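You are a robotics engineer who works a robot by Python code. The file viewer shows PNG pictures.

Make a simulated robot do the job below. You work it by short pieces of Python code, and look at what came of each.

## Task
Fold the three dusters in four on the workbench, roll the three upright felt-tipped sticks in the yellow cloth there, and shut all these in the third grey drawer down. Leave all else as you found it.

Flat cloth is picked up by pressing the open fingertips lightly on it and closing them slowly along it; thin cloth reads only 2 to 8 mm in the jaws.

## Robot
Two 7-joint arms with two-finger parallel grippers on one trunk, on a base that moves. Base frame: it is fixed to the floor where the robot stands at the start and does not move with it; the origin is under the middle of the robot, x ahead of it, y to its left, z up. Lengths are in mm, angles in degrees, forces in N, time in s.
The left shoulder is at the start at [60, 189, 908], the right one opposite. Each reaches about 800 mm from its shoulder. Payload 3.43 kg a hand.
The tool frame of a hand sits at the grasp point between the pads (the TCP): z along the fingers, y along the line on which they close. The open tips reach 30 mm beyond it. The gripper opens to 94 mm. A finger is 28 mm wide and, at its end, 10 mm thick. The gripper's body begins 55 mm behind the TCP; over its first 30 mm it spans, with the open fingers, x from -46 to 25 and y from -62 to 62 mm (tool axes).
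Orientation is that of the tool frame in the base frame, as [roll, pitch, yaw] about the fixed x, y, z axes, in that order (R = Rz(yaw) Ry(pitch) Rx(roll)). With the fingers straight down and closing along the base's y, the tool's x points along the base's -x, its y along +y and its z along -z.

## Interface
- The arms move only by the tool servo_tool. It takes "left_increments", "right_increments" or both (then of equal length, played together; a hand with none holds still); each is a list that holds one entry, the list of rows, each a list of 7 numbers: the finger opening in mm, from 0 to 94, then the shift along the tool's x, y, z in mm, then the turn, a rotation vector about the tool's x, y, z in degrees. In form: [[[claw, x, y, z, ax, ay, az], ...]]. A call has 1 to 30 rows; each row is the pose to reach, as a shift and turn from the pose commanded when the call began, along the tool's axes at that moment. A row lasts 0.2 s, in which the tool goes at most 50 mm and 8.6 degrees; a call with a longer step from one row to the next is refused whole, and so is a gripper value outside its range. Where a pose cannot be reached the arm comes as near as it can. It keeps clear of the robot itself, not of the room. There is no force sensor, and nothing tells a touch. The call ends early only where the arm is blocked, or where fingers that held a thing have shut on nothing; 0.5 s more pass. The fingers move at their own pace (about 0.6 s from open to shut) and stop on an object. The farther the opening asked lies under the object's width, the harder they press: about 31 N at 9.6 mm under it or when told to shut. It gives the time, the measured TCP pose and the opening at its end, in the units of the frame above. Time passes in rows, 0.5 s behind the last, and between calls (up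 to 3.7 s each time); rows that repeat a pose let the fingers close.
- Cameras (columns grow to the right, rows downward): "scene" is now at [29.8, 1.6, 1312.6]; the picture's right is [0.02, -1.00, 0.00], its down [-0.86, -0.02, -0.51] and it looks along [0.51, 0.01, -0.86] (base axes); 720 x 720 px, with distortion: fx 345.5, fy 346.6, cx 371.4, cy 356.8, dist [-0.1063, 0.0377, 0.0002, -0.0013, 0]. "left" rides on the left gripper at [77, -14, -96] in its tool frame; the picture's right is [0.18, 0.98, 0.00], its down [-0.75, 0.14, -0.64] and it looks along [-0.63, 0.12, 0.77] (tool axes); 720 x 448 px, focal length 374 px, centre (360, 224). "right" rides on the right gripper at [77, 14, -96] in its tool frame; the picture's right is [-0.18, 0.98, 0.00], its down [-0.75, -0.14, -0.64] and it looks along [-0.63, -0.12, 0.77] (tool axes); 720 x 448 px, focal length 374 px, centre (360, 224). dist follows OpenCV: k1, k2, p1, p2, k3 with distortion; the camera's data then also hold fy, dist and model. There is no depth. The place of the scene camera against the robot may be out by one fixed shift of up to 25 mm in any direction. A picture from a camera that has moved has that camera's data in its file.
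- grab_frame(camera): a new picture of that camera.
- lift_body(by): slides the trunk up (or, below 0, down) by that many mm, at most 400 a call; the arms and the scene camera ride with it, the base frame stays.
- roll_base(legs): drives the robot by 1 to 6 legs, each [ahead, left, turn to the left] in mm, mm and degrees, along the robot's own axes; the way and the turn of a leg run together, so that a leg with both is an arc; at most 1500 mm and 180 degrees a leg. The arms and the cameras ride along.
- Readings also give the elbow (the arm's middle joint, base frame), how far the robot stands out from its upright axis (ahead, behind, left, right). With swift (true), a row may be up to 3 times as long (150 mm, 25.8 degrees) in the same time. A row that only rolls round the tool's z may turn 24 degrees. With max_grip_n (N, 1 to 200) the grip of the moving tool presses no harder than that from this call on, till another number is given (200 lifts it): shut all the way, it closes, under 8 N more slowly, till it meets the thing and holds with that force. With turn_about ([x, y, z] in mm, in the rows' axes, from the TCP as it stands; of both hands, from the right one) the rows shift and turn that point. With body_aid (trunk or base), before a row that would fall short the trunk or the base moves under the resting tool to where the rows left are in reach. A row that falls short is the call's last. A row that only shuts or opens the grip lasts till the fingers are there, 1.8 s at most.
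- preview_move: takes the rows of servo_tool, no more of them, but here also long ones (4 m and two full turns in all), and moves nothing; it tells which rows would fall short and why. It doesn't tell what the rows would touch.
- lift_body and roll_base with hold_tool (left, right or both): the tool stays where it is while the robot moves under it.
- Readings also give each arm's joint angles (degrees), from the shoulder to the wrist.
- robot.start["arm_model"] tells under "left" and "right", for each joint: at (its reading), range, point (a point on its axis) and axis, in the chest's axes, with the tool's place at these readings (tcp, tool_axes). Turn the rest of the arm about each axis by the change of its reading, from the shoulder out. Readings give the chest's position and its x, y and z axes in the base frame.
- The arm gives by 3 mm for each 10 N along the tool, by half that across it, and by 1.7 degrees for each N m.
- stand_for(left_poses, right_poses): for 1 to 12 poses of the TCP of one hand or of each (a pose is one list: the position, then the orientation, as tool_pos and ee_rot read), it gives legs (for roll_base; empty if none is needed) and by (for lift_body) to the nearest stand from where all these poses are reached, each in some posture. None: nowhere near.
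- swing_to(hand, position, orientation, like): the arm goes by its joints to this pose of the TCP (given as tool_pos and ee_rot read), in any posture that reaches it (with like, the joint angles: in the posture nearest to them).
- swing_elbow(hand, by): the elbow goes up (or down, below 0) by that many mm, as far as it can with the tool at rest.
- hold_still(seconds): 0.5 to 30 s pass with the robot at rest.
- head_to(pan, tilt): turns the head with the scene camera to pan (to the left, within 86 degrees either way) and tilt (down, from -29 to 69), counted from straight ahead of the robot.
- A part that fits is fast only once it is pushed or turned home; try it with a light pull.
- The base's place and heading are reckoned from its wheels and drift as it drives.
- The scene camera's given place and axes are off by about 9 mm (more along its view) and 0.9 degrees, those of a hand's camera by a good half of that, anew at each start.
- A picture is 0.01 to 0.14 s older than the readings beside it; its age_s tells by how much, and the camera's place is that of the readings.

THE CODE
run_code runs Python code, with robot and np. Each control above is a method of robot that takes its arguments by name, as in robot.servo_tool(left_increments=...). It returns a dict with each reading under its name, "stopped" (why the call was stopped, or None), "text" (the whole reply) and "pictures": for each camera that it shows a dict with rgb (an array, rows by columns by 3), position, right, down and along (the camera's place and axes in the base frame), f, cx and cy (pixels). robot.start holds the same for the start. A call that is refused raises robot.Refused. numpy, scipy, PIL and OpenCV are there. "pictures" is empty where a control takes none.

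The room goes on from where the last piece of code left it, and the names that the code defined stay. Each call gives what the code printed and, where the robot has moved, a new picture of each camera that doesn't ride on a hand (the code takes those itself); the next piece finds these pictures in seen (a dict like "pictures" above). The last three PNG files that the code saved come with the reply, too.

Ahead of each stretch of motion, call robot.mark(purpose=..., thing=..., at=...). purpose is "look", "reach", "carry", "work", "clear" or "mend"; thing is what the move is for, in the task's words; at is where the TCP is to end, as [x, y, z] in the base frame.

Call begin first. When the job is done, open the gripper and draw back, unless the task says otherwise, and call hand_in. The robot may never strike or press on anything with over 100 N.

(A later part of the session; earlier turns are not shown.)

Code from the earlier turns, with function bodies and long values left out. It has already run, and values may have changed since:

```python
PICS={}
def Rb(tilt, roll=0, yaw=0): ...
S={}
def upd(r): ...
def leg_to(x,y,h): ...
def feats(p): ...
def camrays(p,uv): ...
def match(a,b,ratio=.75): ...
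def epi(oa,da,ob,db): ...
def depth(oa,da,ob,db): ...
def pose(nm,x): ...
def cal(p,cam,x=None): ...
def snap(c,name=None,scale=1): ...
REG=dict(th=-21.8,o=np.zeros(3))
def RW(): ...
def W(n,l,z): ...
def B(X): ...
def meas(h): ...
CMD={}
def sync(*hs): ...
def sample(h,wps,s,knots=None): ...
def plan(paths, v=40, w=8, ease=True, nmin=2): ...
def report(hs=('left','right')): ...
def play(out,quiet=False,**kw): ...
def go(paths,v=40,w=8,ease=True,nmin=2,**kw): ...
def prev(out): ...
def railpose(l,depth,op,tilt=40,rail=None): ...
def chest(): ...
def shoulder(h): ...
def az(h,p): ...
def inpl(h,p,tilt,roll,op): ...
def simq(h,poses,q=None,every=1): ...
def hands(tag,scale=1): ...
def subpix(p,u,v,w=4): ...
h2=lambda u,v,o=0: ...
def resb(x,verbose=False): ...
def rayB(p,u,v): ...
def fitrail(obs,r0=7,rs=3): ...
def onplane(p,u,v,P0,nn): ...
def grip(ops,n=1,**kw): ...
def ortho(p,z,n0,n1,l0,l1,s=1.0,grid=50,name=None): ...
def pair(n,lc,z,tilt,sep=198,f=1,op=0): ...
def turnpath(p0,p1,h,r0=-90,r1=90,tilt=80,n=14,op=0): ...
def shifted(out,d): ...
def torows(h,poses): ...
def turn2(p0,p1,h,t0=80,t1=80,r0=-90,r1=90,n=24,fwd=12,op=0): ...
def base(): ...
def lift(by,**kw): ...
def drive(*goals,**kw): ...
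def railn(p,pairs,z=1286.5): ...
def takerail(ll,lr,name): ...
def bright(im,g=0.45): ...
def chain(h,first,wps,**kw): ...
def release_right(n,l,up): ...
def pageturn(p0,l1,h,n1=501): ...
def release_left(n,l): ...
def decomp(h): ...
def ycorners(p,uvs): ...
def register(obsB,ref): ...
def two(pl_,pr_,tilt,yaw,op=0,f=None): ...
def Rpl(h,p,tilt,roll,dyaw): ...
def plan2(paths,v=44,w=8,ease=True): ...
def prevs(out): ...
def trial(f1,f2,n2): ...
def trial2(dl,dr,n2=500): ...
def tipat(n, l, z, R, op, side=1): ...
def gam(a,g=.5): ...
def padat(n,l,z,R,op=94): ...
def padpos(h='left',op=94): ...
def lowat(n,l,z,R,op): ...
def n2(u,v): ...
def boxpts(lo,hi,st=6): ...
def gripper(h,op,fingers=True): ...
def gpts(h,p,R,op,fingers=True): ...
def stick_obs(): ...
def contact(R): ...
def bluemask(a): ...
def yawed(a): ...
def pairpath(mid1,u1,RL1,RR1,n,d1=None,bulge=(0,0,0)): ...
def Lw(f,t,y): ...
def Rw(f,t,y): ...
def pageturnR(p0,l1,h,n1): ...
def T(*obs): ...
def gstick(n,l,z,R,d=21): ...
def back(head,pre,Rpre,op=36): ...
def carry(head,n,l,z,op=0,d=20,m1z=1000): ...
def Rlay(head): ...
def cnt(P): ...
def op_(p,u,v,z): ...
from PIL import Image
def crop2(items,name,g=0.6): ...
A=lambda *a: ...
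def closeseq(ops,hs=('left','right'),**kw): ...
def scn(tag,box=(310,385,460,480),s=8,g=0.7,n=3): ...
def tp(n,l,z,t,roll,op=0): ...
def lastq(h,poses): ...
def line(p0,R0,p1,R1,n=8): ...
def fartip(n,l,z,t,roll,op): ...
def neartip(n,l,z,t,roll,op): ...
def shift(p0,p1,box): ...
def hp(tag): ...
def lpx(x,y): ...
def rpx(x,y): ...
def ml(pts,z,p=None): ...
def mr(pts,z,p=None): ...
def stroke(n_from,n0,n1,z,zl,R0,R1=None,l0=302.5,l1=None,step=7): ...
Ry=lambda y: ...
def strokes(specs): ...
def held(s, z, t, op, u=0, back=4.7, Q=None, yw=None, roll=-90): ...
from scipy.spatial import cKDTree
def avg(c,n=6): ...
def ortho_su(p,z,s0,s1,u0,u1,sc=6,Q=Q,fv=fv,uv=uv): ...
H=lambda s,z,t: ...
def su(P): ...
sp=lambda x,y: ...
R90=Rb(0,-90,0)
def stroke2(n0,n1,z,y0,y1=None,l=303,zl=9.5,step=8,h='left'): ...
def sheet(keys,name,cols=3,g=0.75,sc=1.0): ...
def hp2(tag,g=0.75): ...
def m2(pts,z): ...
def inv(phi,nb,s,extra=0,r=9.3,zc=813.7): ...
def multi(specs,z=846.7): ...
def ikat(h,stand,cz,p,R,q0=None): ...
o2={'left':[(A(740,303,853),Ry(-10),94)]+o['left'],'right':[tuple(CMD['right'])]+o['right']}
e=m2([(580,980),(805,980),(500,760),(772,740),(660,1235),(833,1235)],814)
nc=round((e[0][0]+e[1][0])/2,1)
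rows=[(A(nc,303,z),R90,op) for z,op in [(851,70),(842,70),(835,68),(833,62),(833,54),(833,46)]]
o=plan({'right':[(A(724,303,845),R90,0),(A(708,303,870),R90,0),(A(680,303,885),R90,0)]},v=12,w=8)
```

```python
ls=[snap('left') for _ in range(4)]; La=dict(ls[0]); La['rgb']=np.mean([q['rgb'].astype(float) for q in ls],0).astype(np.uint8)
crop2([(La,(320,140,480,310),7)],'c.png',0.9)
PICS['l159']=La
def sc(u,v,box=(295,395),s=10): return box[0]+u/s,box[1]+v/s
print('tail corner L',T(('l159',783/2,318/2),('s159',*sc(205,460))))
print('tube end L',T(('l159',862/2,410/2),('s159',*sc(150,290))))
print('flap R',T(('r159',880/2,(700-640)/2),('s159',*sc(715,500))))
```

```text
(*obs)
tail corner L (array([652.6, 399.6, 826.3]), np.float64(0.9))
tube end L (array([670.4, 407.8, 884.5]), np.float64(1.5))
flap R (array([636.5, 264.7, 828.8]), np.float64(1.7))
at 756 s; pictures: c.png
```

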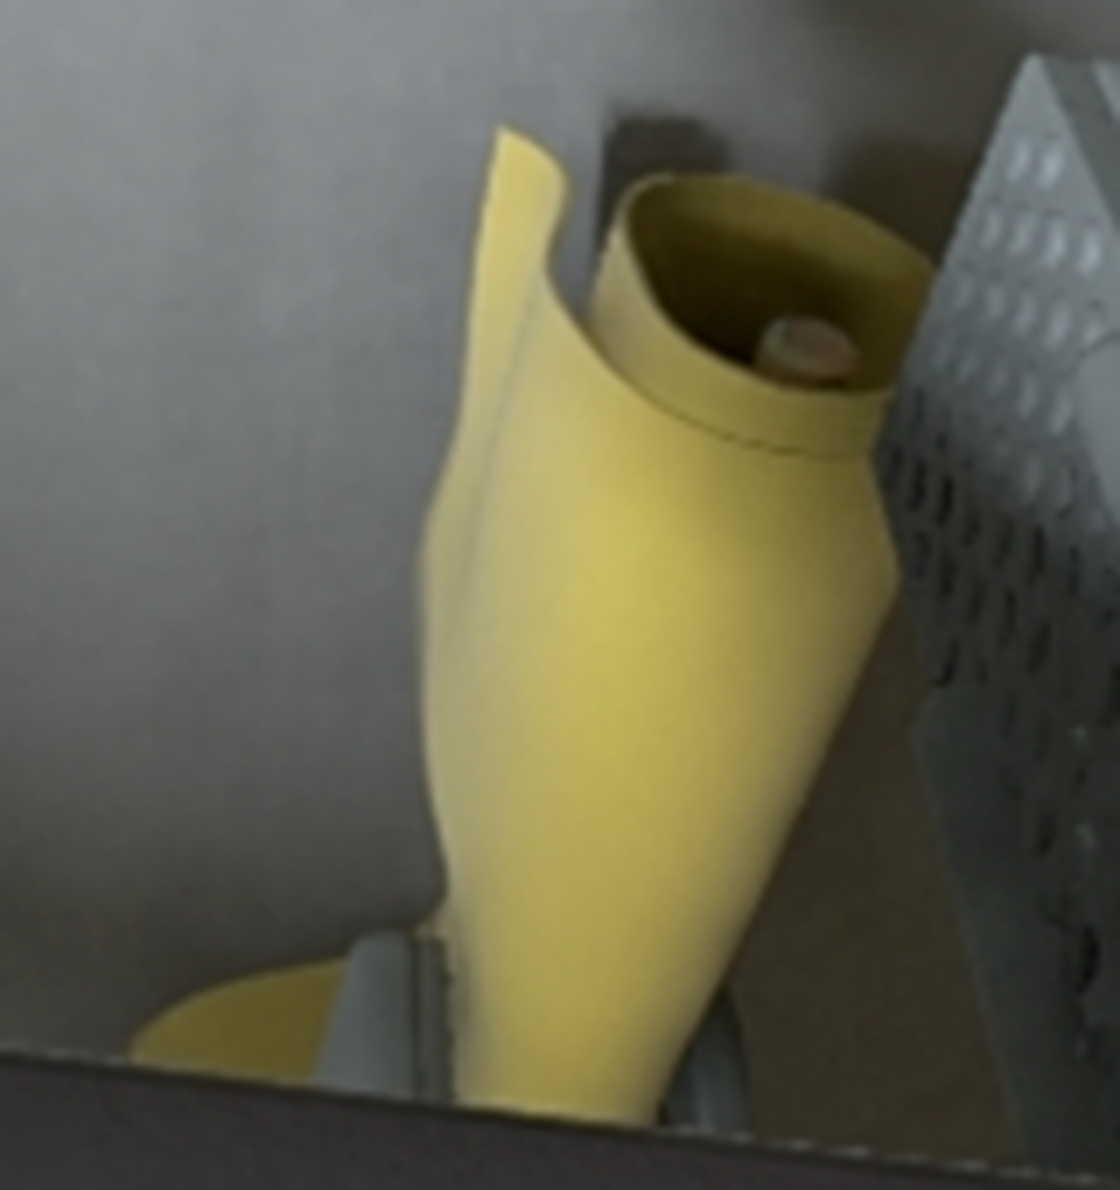

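```python
ol=plan2({'left':[(600,447,985,15,90,None,50),(570,440,1010,48,90,None,40)]},v=30,w=6)
n=len(ol['left'])
orr=plan({'right':[(A(640,250,950),R90,0),(A(590,150,1015),R90,0),(A(577,98,1040),R90,0)]},v=22,w=8)
print(n,len(orr['right']))
m=max(n,len(orr['right']))
o={'left':ol['left']+[ol['left'][-1]]*(m-n),'right':orr['right']+[orr['right'][-1]]*(m-len(orr['right']))}
simq('left',o['left'],every=3); simq('right',o['right'],every=4)
print(prevs(o))
dm=[]
for (a,b) in zip(o['left'],o['right']):
    PL=gpts('left',*a); PR=np.vstack([gpts('right',*b),b[0]+np.array([[0,l,-15] for l in range(-110,111,20)])]); dm.append(round(cKDTree(PL).query(PR)[0].min()))
print(dm)
```

```text
11 15
left 0 [625. 450. 960.] [  0  45  12 105   0  16 -90] 0.0
left 3 [598. 447. 987.] [  0  33  19 120   0  -8 -90] 0.0
left 6 [ 580.  444. 1002.] [ -1  27  27 130   0 -36 -90] 0.0
left 9 [ 570.  440. 1010.] [ -1  27  37 132   0 -62 -90] 0.0
left 12 [ 570.  440. 1010.] [ -1  28  39 132   0 -66 -90] 0.0
left 14 [ 570.  440. 1010.] [ -1  28  39 132   0 -66 -90] 0.0
right 0 [676. 299. 892.] [-28  77  -7  75   0  34 -63] 0.0
right 4 [642. 253. 947.] [-24  61  -3  95   0  27 -66] 0.0
right 8 [607. 191. 992.] [-18  48  -1 111   0  22 -72] 0.0
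right 12 [ 582.  121. 1030.] [ -8  38  -1 122   0  21 -82] 0.0
right 14 [ 577.   98. 1040.] [ -5  35  -1 124   0  22 -86] 0.0
every row is in reach
[55, 63, 70, 75, 81, 90, 101, 114, 128, 143, 152, 162, 175, 187, 194]
at 756 s; pictures: scene
```

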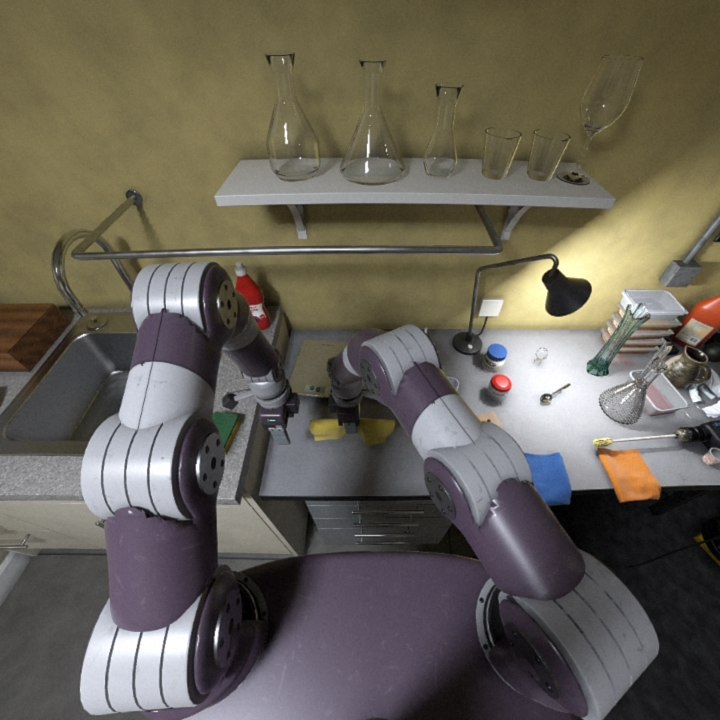

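```python
q=PICS['l147']
print('stool foot',np.round(op_(q,103/2,543/2,0)),'dark leg',np.round(op_(q,125/2,440/2,0)),'mat corner',np.round(op_(q,142/2,253/2,0)))
q=PICS['r147']; print('shelf foot',np.round(op_(q,1045/2,(1200-640)/2,0)))
print(np.round(B(np.array([0,0,0.]))),REG)
ims=[gam(PICS[k]['rgb'],0.7) for k in ['l147','r147']]
Image.fromarray(np.concatenate(ims,1)).save('a.png')
```

```text
stool foot [ -890. -1123.     0.] dark leg [-699. -732.    0.] mat corner [-506. -259.    0.]
shelf foot [-106. 1494.    0.]
[  5. -13.   0.] {'th': np.float64(-20.498693497065414), 'o': array([-0.5, 13.7,  0. ])}
at 756 s; pictures: a.png
```

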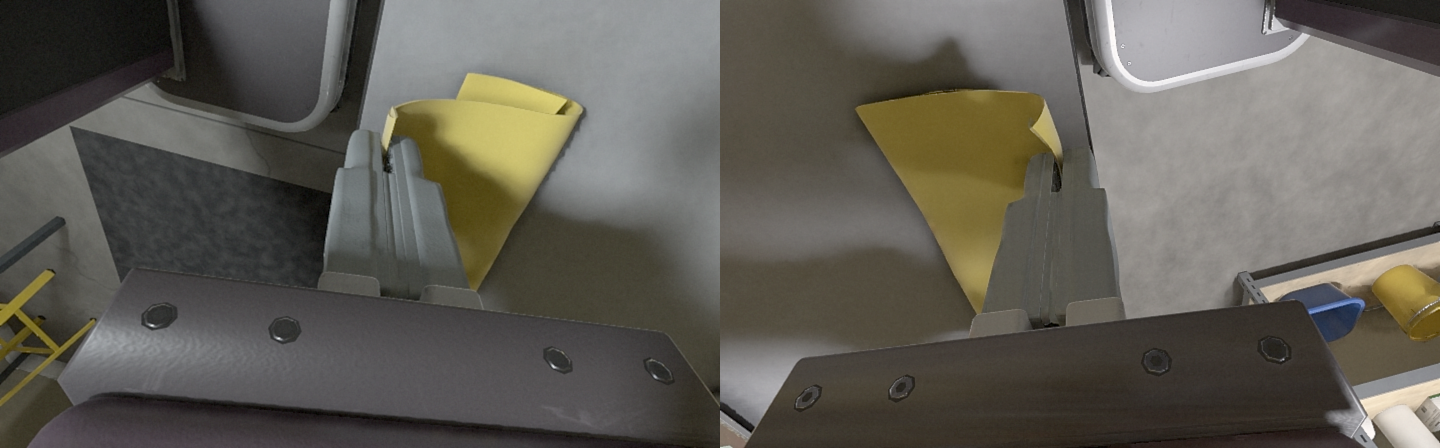

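```python
robot.mark(purpose='carry',thing='yellow cloth roll (to the third grey drawer)',at=W(300,-60,640).tolist())
ok=play(o)
if ok:
    drive((-100,100,0))
    print(meas('left')[0].round(),meas('right')[0].round(),S['right_opening'])
    L,Rr=hp2('160'); p=snap('scene'); PICS['s160']=p
```

```text
rows 15 t 759.8
left [ 569.4  442.2 1011.7] err(tool) [ 2.2  0.8 -1.6] rot [ 0.2  0.1 -0.1] open 40.8 q [-0.4, -12.7, 83.5, 105.0, -0.8, -43.7, -89.9]
right [ 575.9   97.4 1040.2] err(tool) [ 0.6  1.1 -0.2] rot [0.2 0.2 0.1] open 21.2 q [-5.0, 39.2, -8.8, 128.4, -0.5, 21.0, -84.8]
drive None [] [-103.9   98.     0.8]
[ 293.  284. 1012.] [ 303.  -60. 1040.] 21.2
at 772 s; pictures: scene, c.png
```

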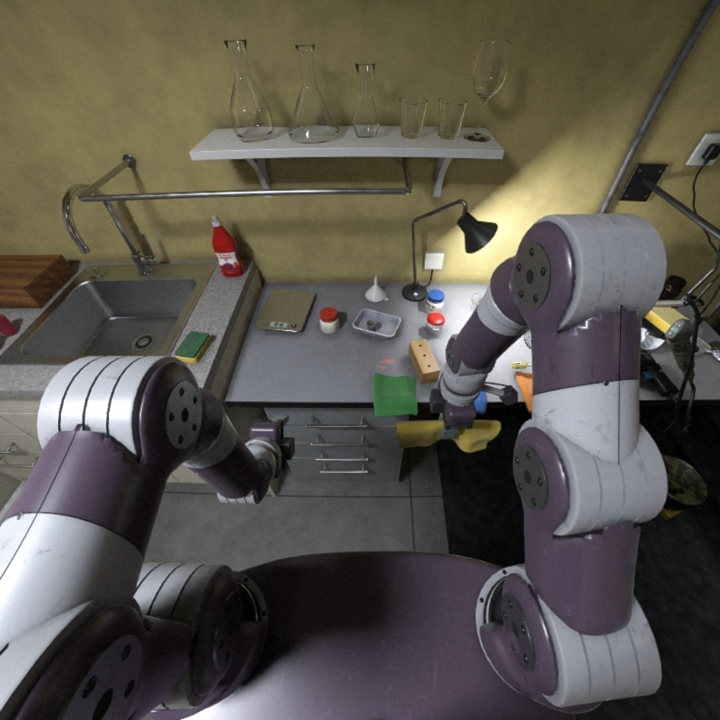

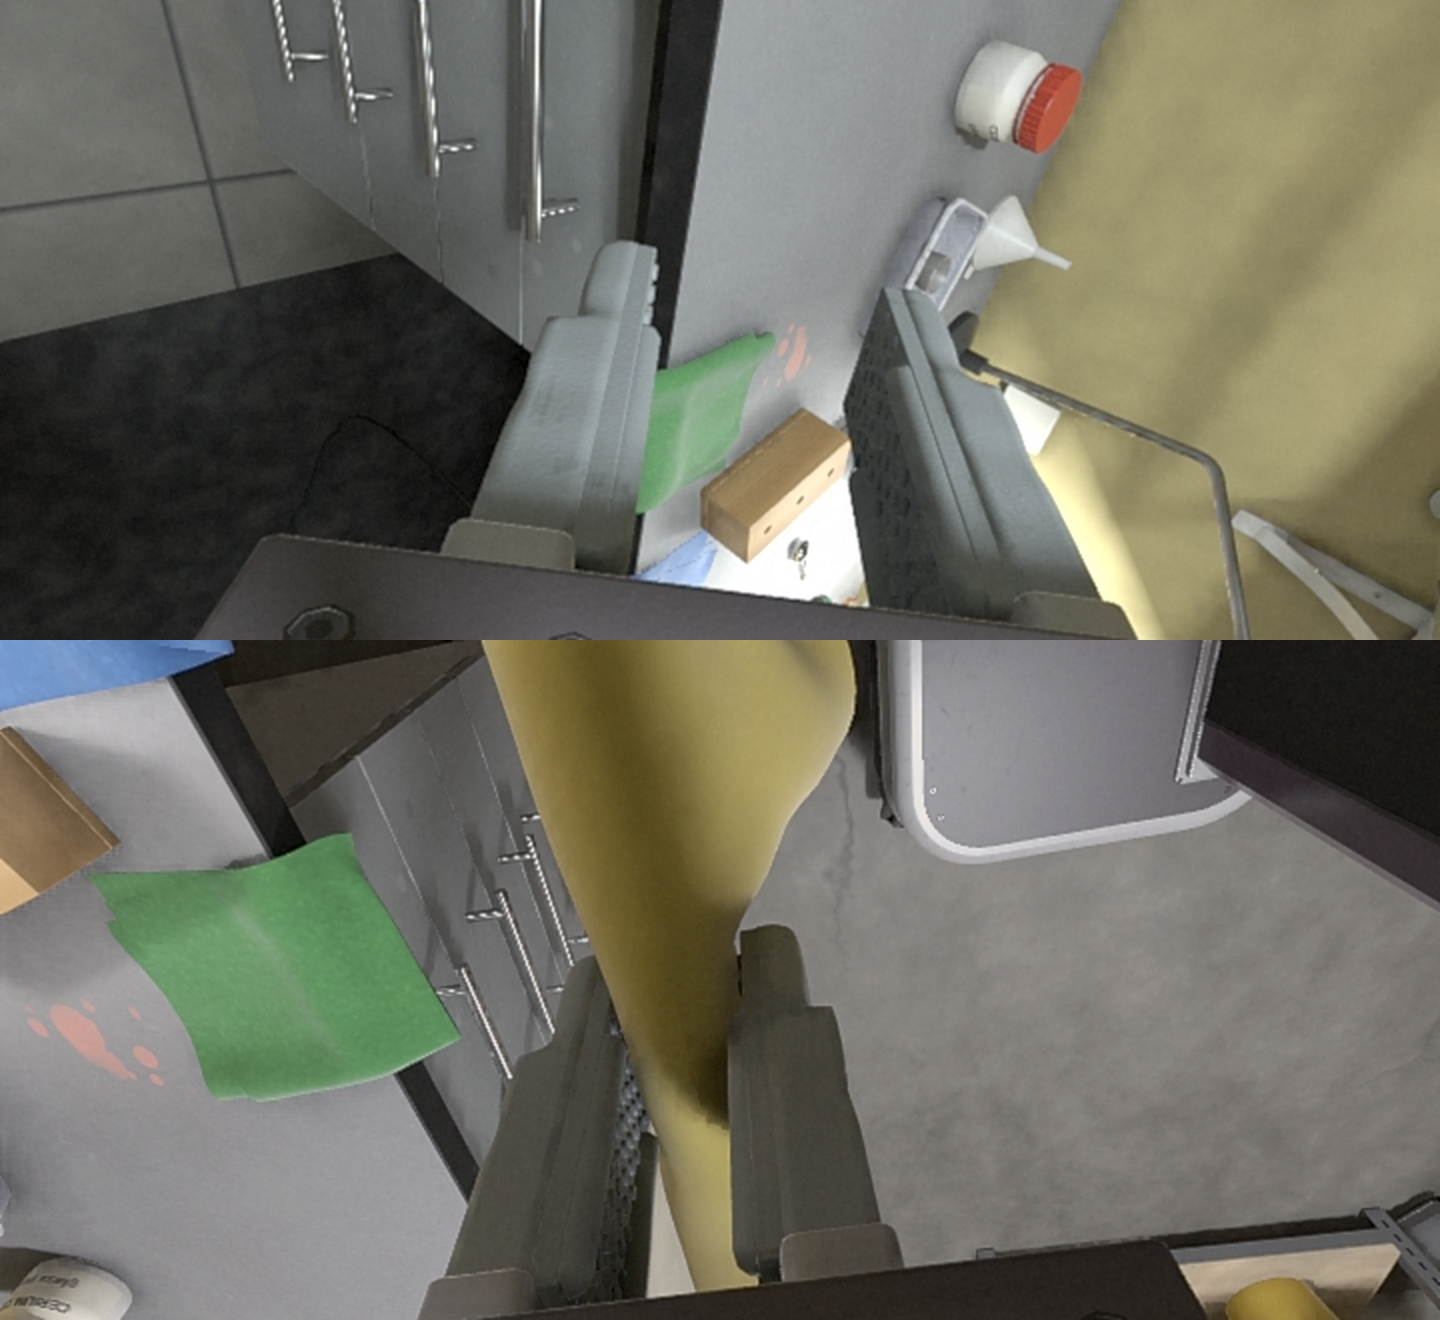

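```python
lift(-400)
report()
L,Rr=hp2('161'); 
ps=[snap('scene') for _ in range(4)]; p=dict(ps[0]); p['rgb']=np.mean([q['rgb'].astype(float) for q in ps],0).astype(np.uint8); PICS['s161']=p
crop2([(p,(200,240,460,440),5)],'sc.png',0.65)
print(S['stands out'],S['trunk travel left (down, up)'])
```

```text
lift None [] [-97.9  97.3 843.7]
left [293.3 284.5 612. ] err(tool) [0. 0. 0.] rot [0. 0. 0.] open 40.8 q [-0.5, -12.4, 83.4, 105.0, -0.6, -43.8, -89.9]
right [303.7 -59.3 640.7] err(tool) [0. 0. 0.] rot [0. 0. 0.] open 21.2 q [-5.1, 39.2, -8.7, 128.2, -0.7, 21.1, -84.5]
[450.0, 260.0, 290.0, 260.0] [-415.0, 575.0]
at 778 s; pictures: scene, c.png, sc.png
```

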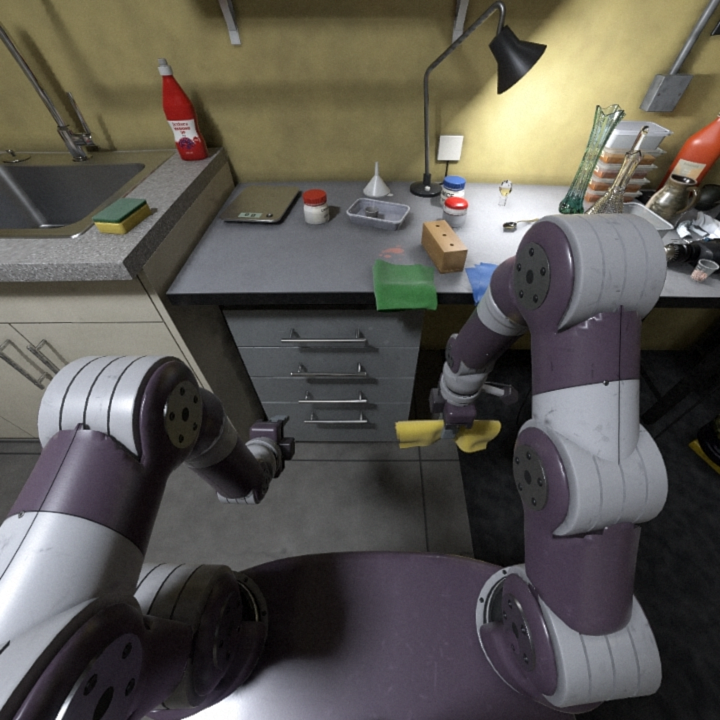

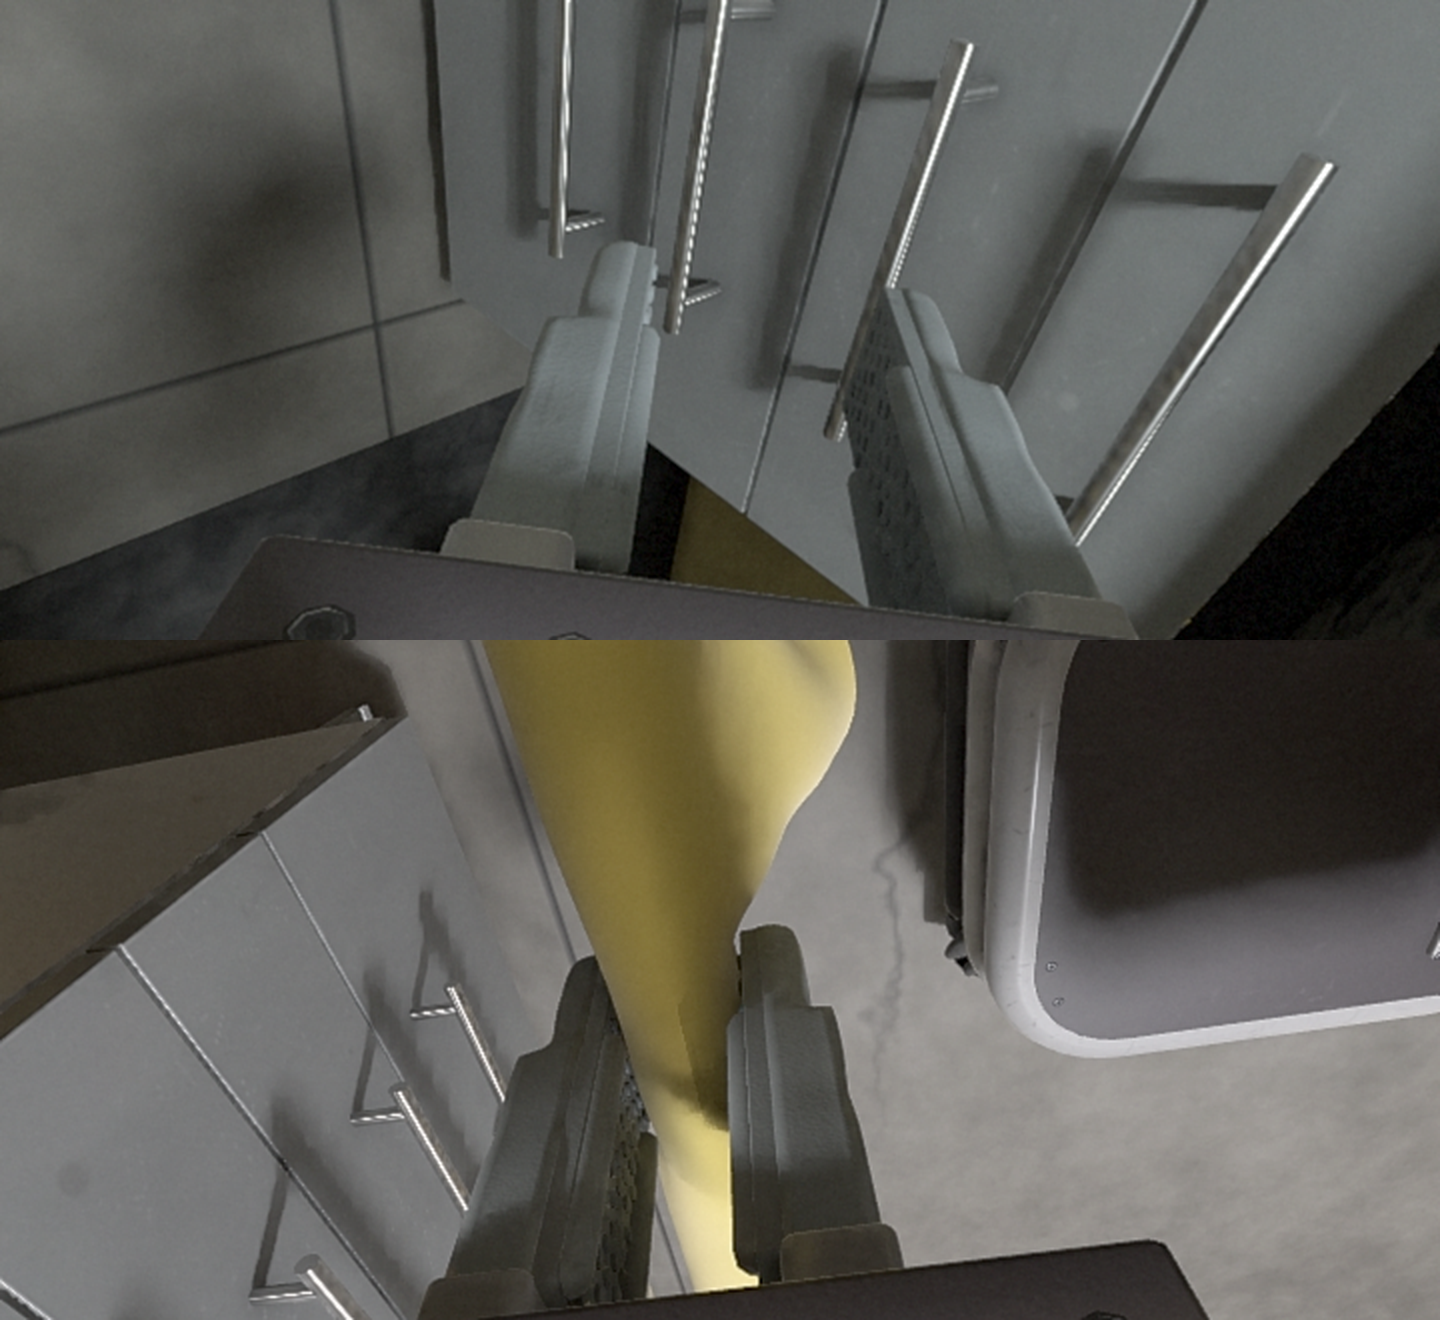

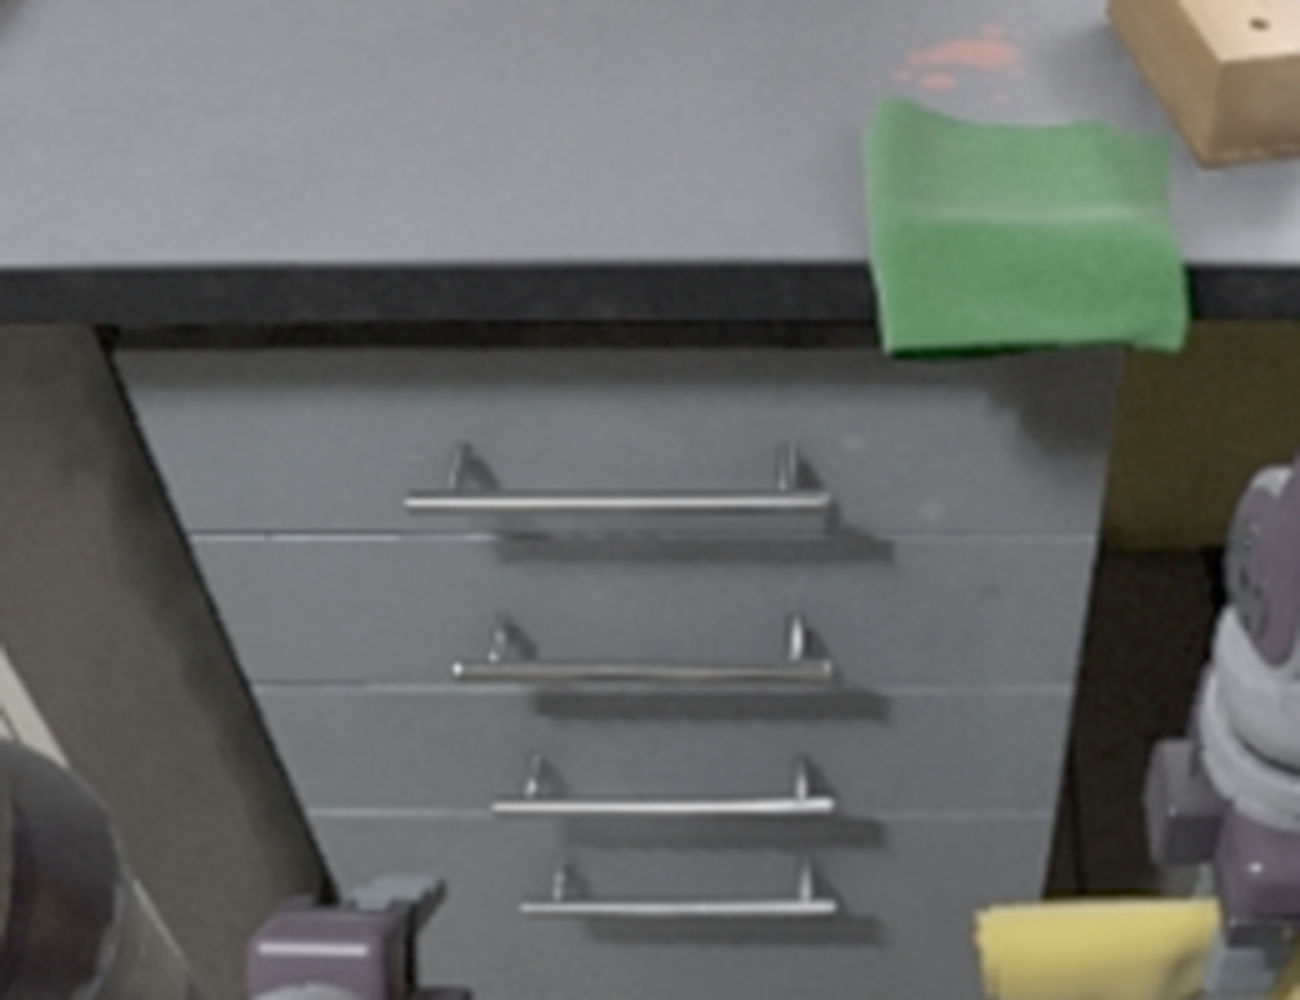

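```python
def s161(u,v): return ('s161',200+u/5-0.4,240+v/5-0.4)
def lk(k,u,v): return (k,u/2-.25,v/2-.25)
def rk(k,u,v): return (k,u/2-.25,(v-640)/2-.25)
print('3 right end all',T(s161(834,803),lk('l161',671,333),rk('r161',400,1088),lk('l160',352,121),rk('r160',530,836)))
print('3 right end hands',T(lk('l161',671,333),rk('r161',400,1088)), T(lk('l161',671,333),lk('l160',352,121)))
print('2 right end',T(s161(832,666),lk('l161',832,437),rk('r161',305,1262),lk('l160',434,177),rk('r160',501,891)))
print('4 right end',T(s161(836,906),lk('l161',556,256),rk('r161',452,987),lk('l160',291,80)))
print('1 right end',T(s161(830,498),lk('l160',535,240),rk('r160',462,965)))
print('2 left end',T(s161(452,669),lk('l161',962,43)))
print('3 post root R',T(s161(802,760),lk('l161',718,287),rk('r161',353,1117)))
print('3 top right corner',T(s161(1073,688),lk('l161',745,512),rk('r161',120,947)))
print('3 bottom right corner',T(s161(1055,814),rk('r161',262,833)))
def onn(k,u,v,n):
    q=PICS[k]; a=op_(q,u,v,0.); b=op_(q,u,v,100.); t=(n-a[0])/(b[0]-a[0]); return np.round(a+t*(b-a),1)
for nm,(u,v) in dict(tl=(247,683),tr=(1073,688),bl=(300,810),br=(1055,814),hl=(495,806),hr=(834,803)).items():
    print(nm,onn(*s161(u,v),560 if nm[0]!='h' else 522))
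```

```text
3 right end all (array([513.8, 109.1, 404.2]), np.float64(7.3))
3 right end hands (array([515.1, 107.6, 399.6]), np.float64(3.7)) (array([514.7, 102.4, 393.9]), np.float64(1.9))
2 right end (array([517. , 108. , 528.2]), np.float64(7.4))
4 right end (array([511.9, 108. , 291.3]), np.float64(6.4))
1 right end (array([514.8, 108.9, 660.9]), np.float64(4.2))
2 left end (array([521.4, 310.4, 521.6]), np.float64(5.1))
3 post root R (array([555.9, 128. , 396.3]), np.float64(3.8))
3 top right corner (array([555.7, -28.8, 461.1]), np.float64(2.9))
3 bottom right corner (array([553.3, -27.9, 339.1]), np.float64(0.2))
tl [560.  450.9 465.5]
tr [560.  -28.5 458.8]
bl [560.  452.1 334.6]
br [560.  -29.3 328.7]
hl [522.  311.5 395.9]
hr [522.  110.4 398.6]
at 778 s; pictures: none, as the robot has not moved
```

```python
RH=Rb(68,90,0); zH=RH[:,2]; bar=A(515,211,398)
tgt=bar-8*zH; pre=tgt-55*zH
o=plan({'left':[(A(360,245,510),Rb(58,90,-2),38),(pre-25*zH,RH,36),(pre,RH,36)]},v=36,w=8)
simq('left',o['left'],every=3); print(prevs(o))
robot.mark(purpose='reach',thing='third grey drawer handle',at=W(*pre).tolist())
play(o)
L,Rr=hp2('162')
```

```text
left 0 [299. 281. 601.] [ -2  -9  85 101   1 -46 -90] 0.0
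left 3 [345. 253. 530.] [ -8  17  91  73   6 -56 -90] 0.0
left 6 [401. 219. 458.] [-14  50  81  47  14 -61 -91] 0.0
left 9 [457. 211. 422.] [-14  70  66  33  15 -58 -93] 0.0
every row is in reach
rows 10 t 780.2
left [456.2 210.9 421.3] err(tool) [-0.1 -0.4 -0.2] rot [0.1 0.2 0. ] open 37.6 q [-14.4, 69.5, 64.3, 37.4, 15.4, -59.6, -92.6]
at 780 s; pictures: scene, c.png
```

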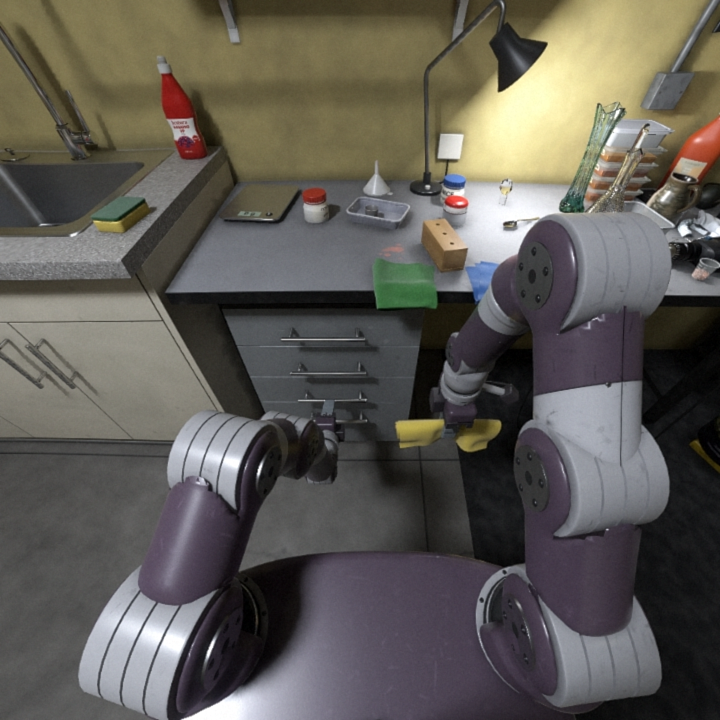

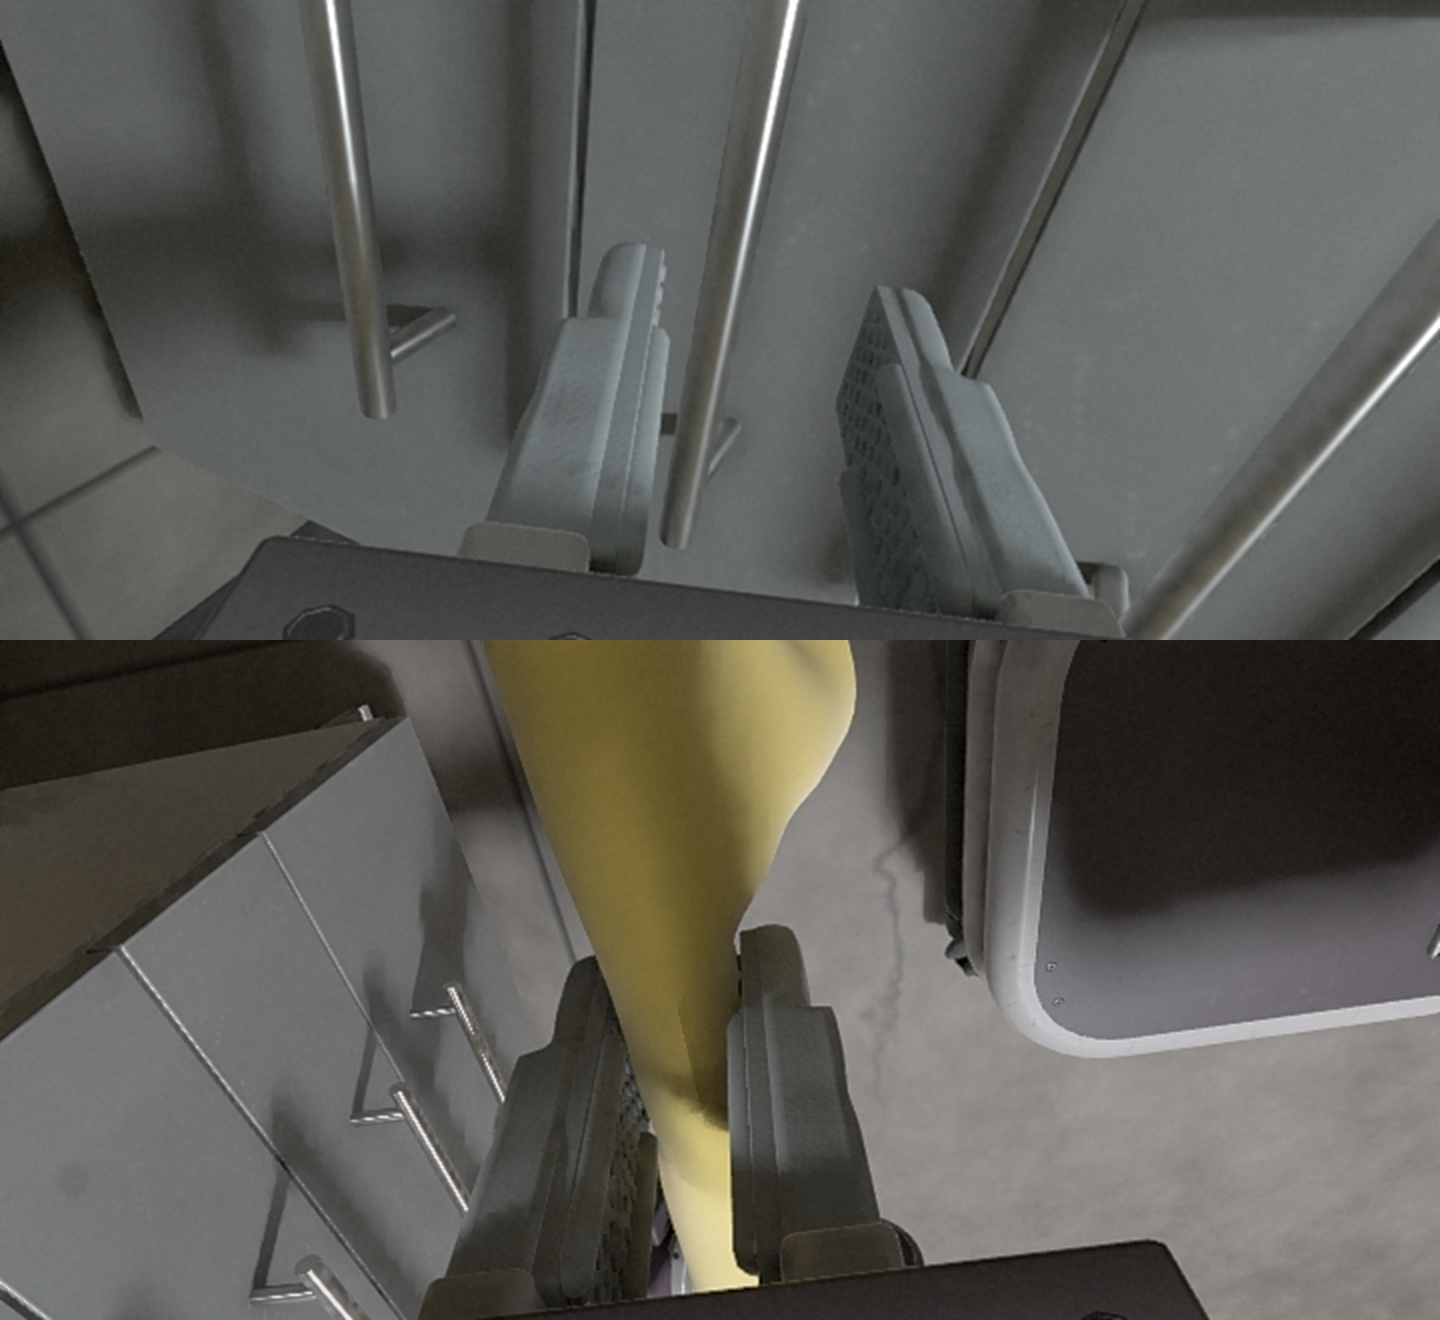

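```python
print('end',T(lk('l161',671,331),lk('l162',676,543)),'post',T(lk('l161',716,287),lk('l162',730,425)))
def plane_of(k,p1,p2):
    q=PICS[k]; c=B(np.array(q['position'])); a=op_(q,*lk(k,*p1)[1:],0.)-c; b=op_(q,*lk(k,*p2)[1:],0.)-c
    nn=np.cross(a,b); nn/=np.linalg.norm(nn); return nn,nn@c
P1=plane_of('l161',(718,0),(671,331)); P2=plane_of('l162',(776,0),(676,543)); P3=plane_of('l160',(338,0),(352,121))
for l in (110,211,310):
    M=np.array([[P[0][0],P[0][2]] for P in (P1,P2)]); b=np.array([P[1]-P[0][1]*l for P in (P1,P2)])
    print(l,np.round(np.linalg.solve(M,b),1), 'z if n=515',round((P2[1]-P2[0][1]*l-P2[0][0]*515)/P2[0][2],1))
# bench edge direction from scene
e=[op_(PICS['s161'],u,v,803.8) for u,v in [(200,293.3),(300,292.9),(360,292.7),(450,292.7)]]; print(np.round(e,1))
print(base())
```

```text
end (array([517. , 105.4, 393.6]), np.float64(0.9)) post (array([557. , 125.9, 391.8]), np.float64(2.0))
110 [514.7 394.8] z if n=515 394.7
211 [515.5 393.2] z if n=515 393.4
310 [516.3 391.7] z if n=515 392.1
[[515.2 456.  803.8]
 [511.3 242.5 803.8]
 [510.6 119.  803.8]
 [511.  -66.6 803.8]]
[-103.7   98.1    0.8]
at 780 s; pictures: none, as the robot has not moved
```

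```python
bar=A(516,211,393.5); tgt=bar-8*zH
robot.mark(purpose='reach',thing='third grey drawer handle',at=W(*tgt).tolist())
rows=[(tgt-d*zH+A(0,0,dz),RH,36) for d,dz in [(46,2),(30,0.5),(15,0),(5,0),(0,0)]]+[(tgt,RH,0)]
play({'left':rows})
L,Rr=hp2('163')
def hpose(n,t): R=Rb(t,90,0); return (A(n,211,393.5)-8*R[:,2],R,0)
test=[hpose(n,np.interp(n,[180,400,516],[46,62,68])) for n in np.arange(506,175,-15)]
simq('left',test,every=4); print(prevs({'left':test}))
```

```text
rows 6 t 782.3
left [507.5 210.4 396.3] err(tool) [-0.6 -0.6 -1. ] rot [0.2 0.2 0.1] open 11.6 q [-12.5, 84.3, 49.8, 27.8, 14.9, -50.2, -95.1]
left 0 [499. 211. 397.] [-13  83  51  29  14 -51 -94] 0.0
left 4 [439. 211. 397.] [-15  73  63  37  15 -58 -92] 0.0
left 8 [379. 211. 397.] [-18  65  72  45  17 -63 -89] 0.0
left 12 [319. 211. 398.] [-22  58  79  52  20 -66 -86] 0.0
left 16 [260. 211. 398.] [-29  54  85  59  24 -68 -81] 0.0
left 20 [200. 211. 399.] [-41  51  90  64  31 -68 -73] 0.0
left 22 [170. 211. 399.] [-50  50  91  66  37 -66 -67] 0.0
every row is in reach
at 782 s; pictures: scene, c.png
```

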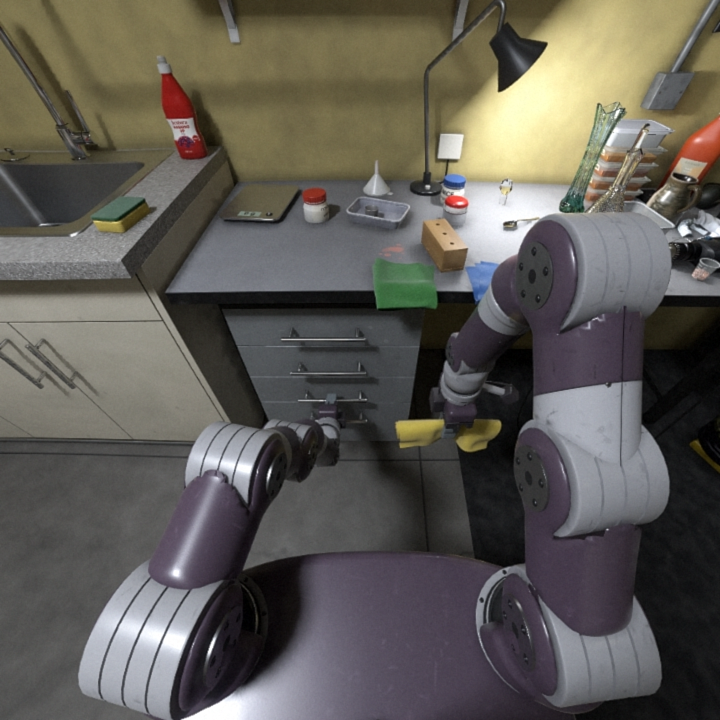

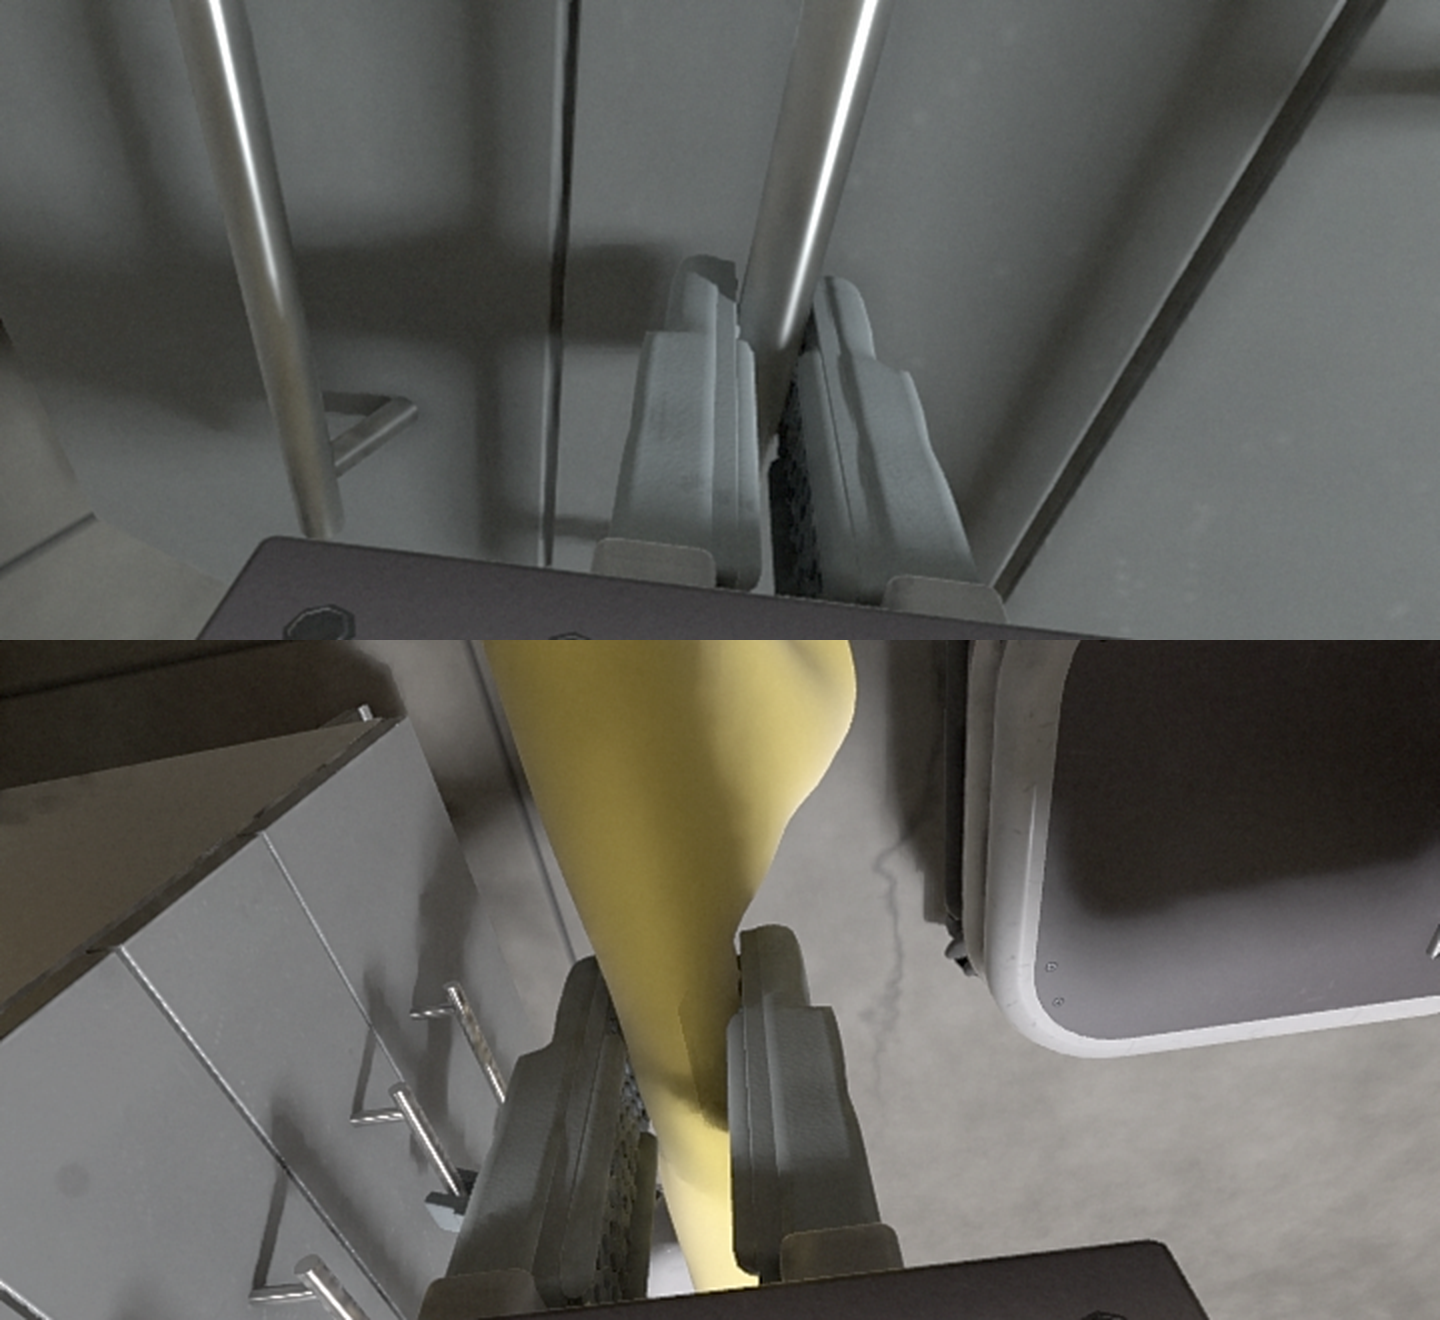

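```python
robot.mark(purpose='work',thing='third grey drawer (pull it open)',at=W(*hpose(296,68)[0]).tolist())
ok=play({'left':[hpose(n,68) for n in (512,507,501)]})
e=meas('left')[0]-CMD['left'][0]; print(e.round(1))
if ok and e[0]<6:
    o=plan({'left':[hpose(400,66),hpose(296,62)]},v=22,w=8)
    print(prevs(o))
    play(o)
L,Rr=hp2('164')
ps=[snap('scene') for _ in range(4)]; p=dict(ps[0]); p['rgb']=np.mean([q['rgb'].astype(float) for q in ps],0).astype(np.uint8); PICS['s164']=p
crop2([(p,(200,330,460,530),5)],'sc.png',0.65)
```

```text
rows 3 t 783.3
left [496.8 210.4 396. ] err(tool) [-0.6  0.7  3.1] rot [0.1 0.2 0. ] open 12.0 q [-12.9, 82.4, 52.3, 29.2, 14.9, -52.4, -94.5]
[ 3.2 -0.6 -0.5]
every row is in reach
rows 12 t 786.2
left [289.  212.7 398. ] err(tool) [ 1.7  0.7 -0.3] rot [-0.4  0.5  0.1] open 12.0 q [-27.5, 63.2, 83.4, 48.0, 25.1, -75.6, -83.3]
at 786 s; pictures: scene, c.png, sc.png
```

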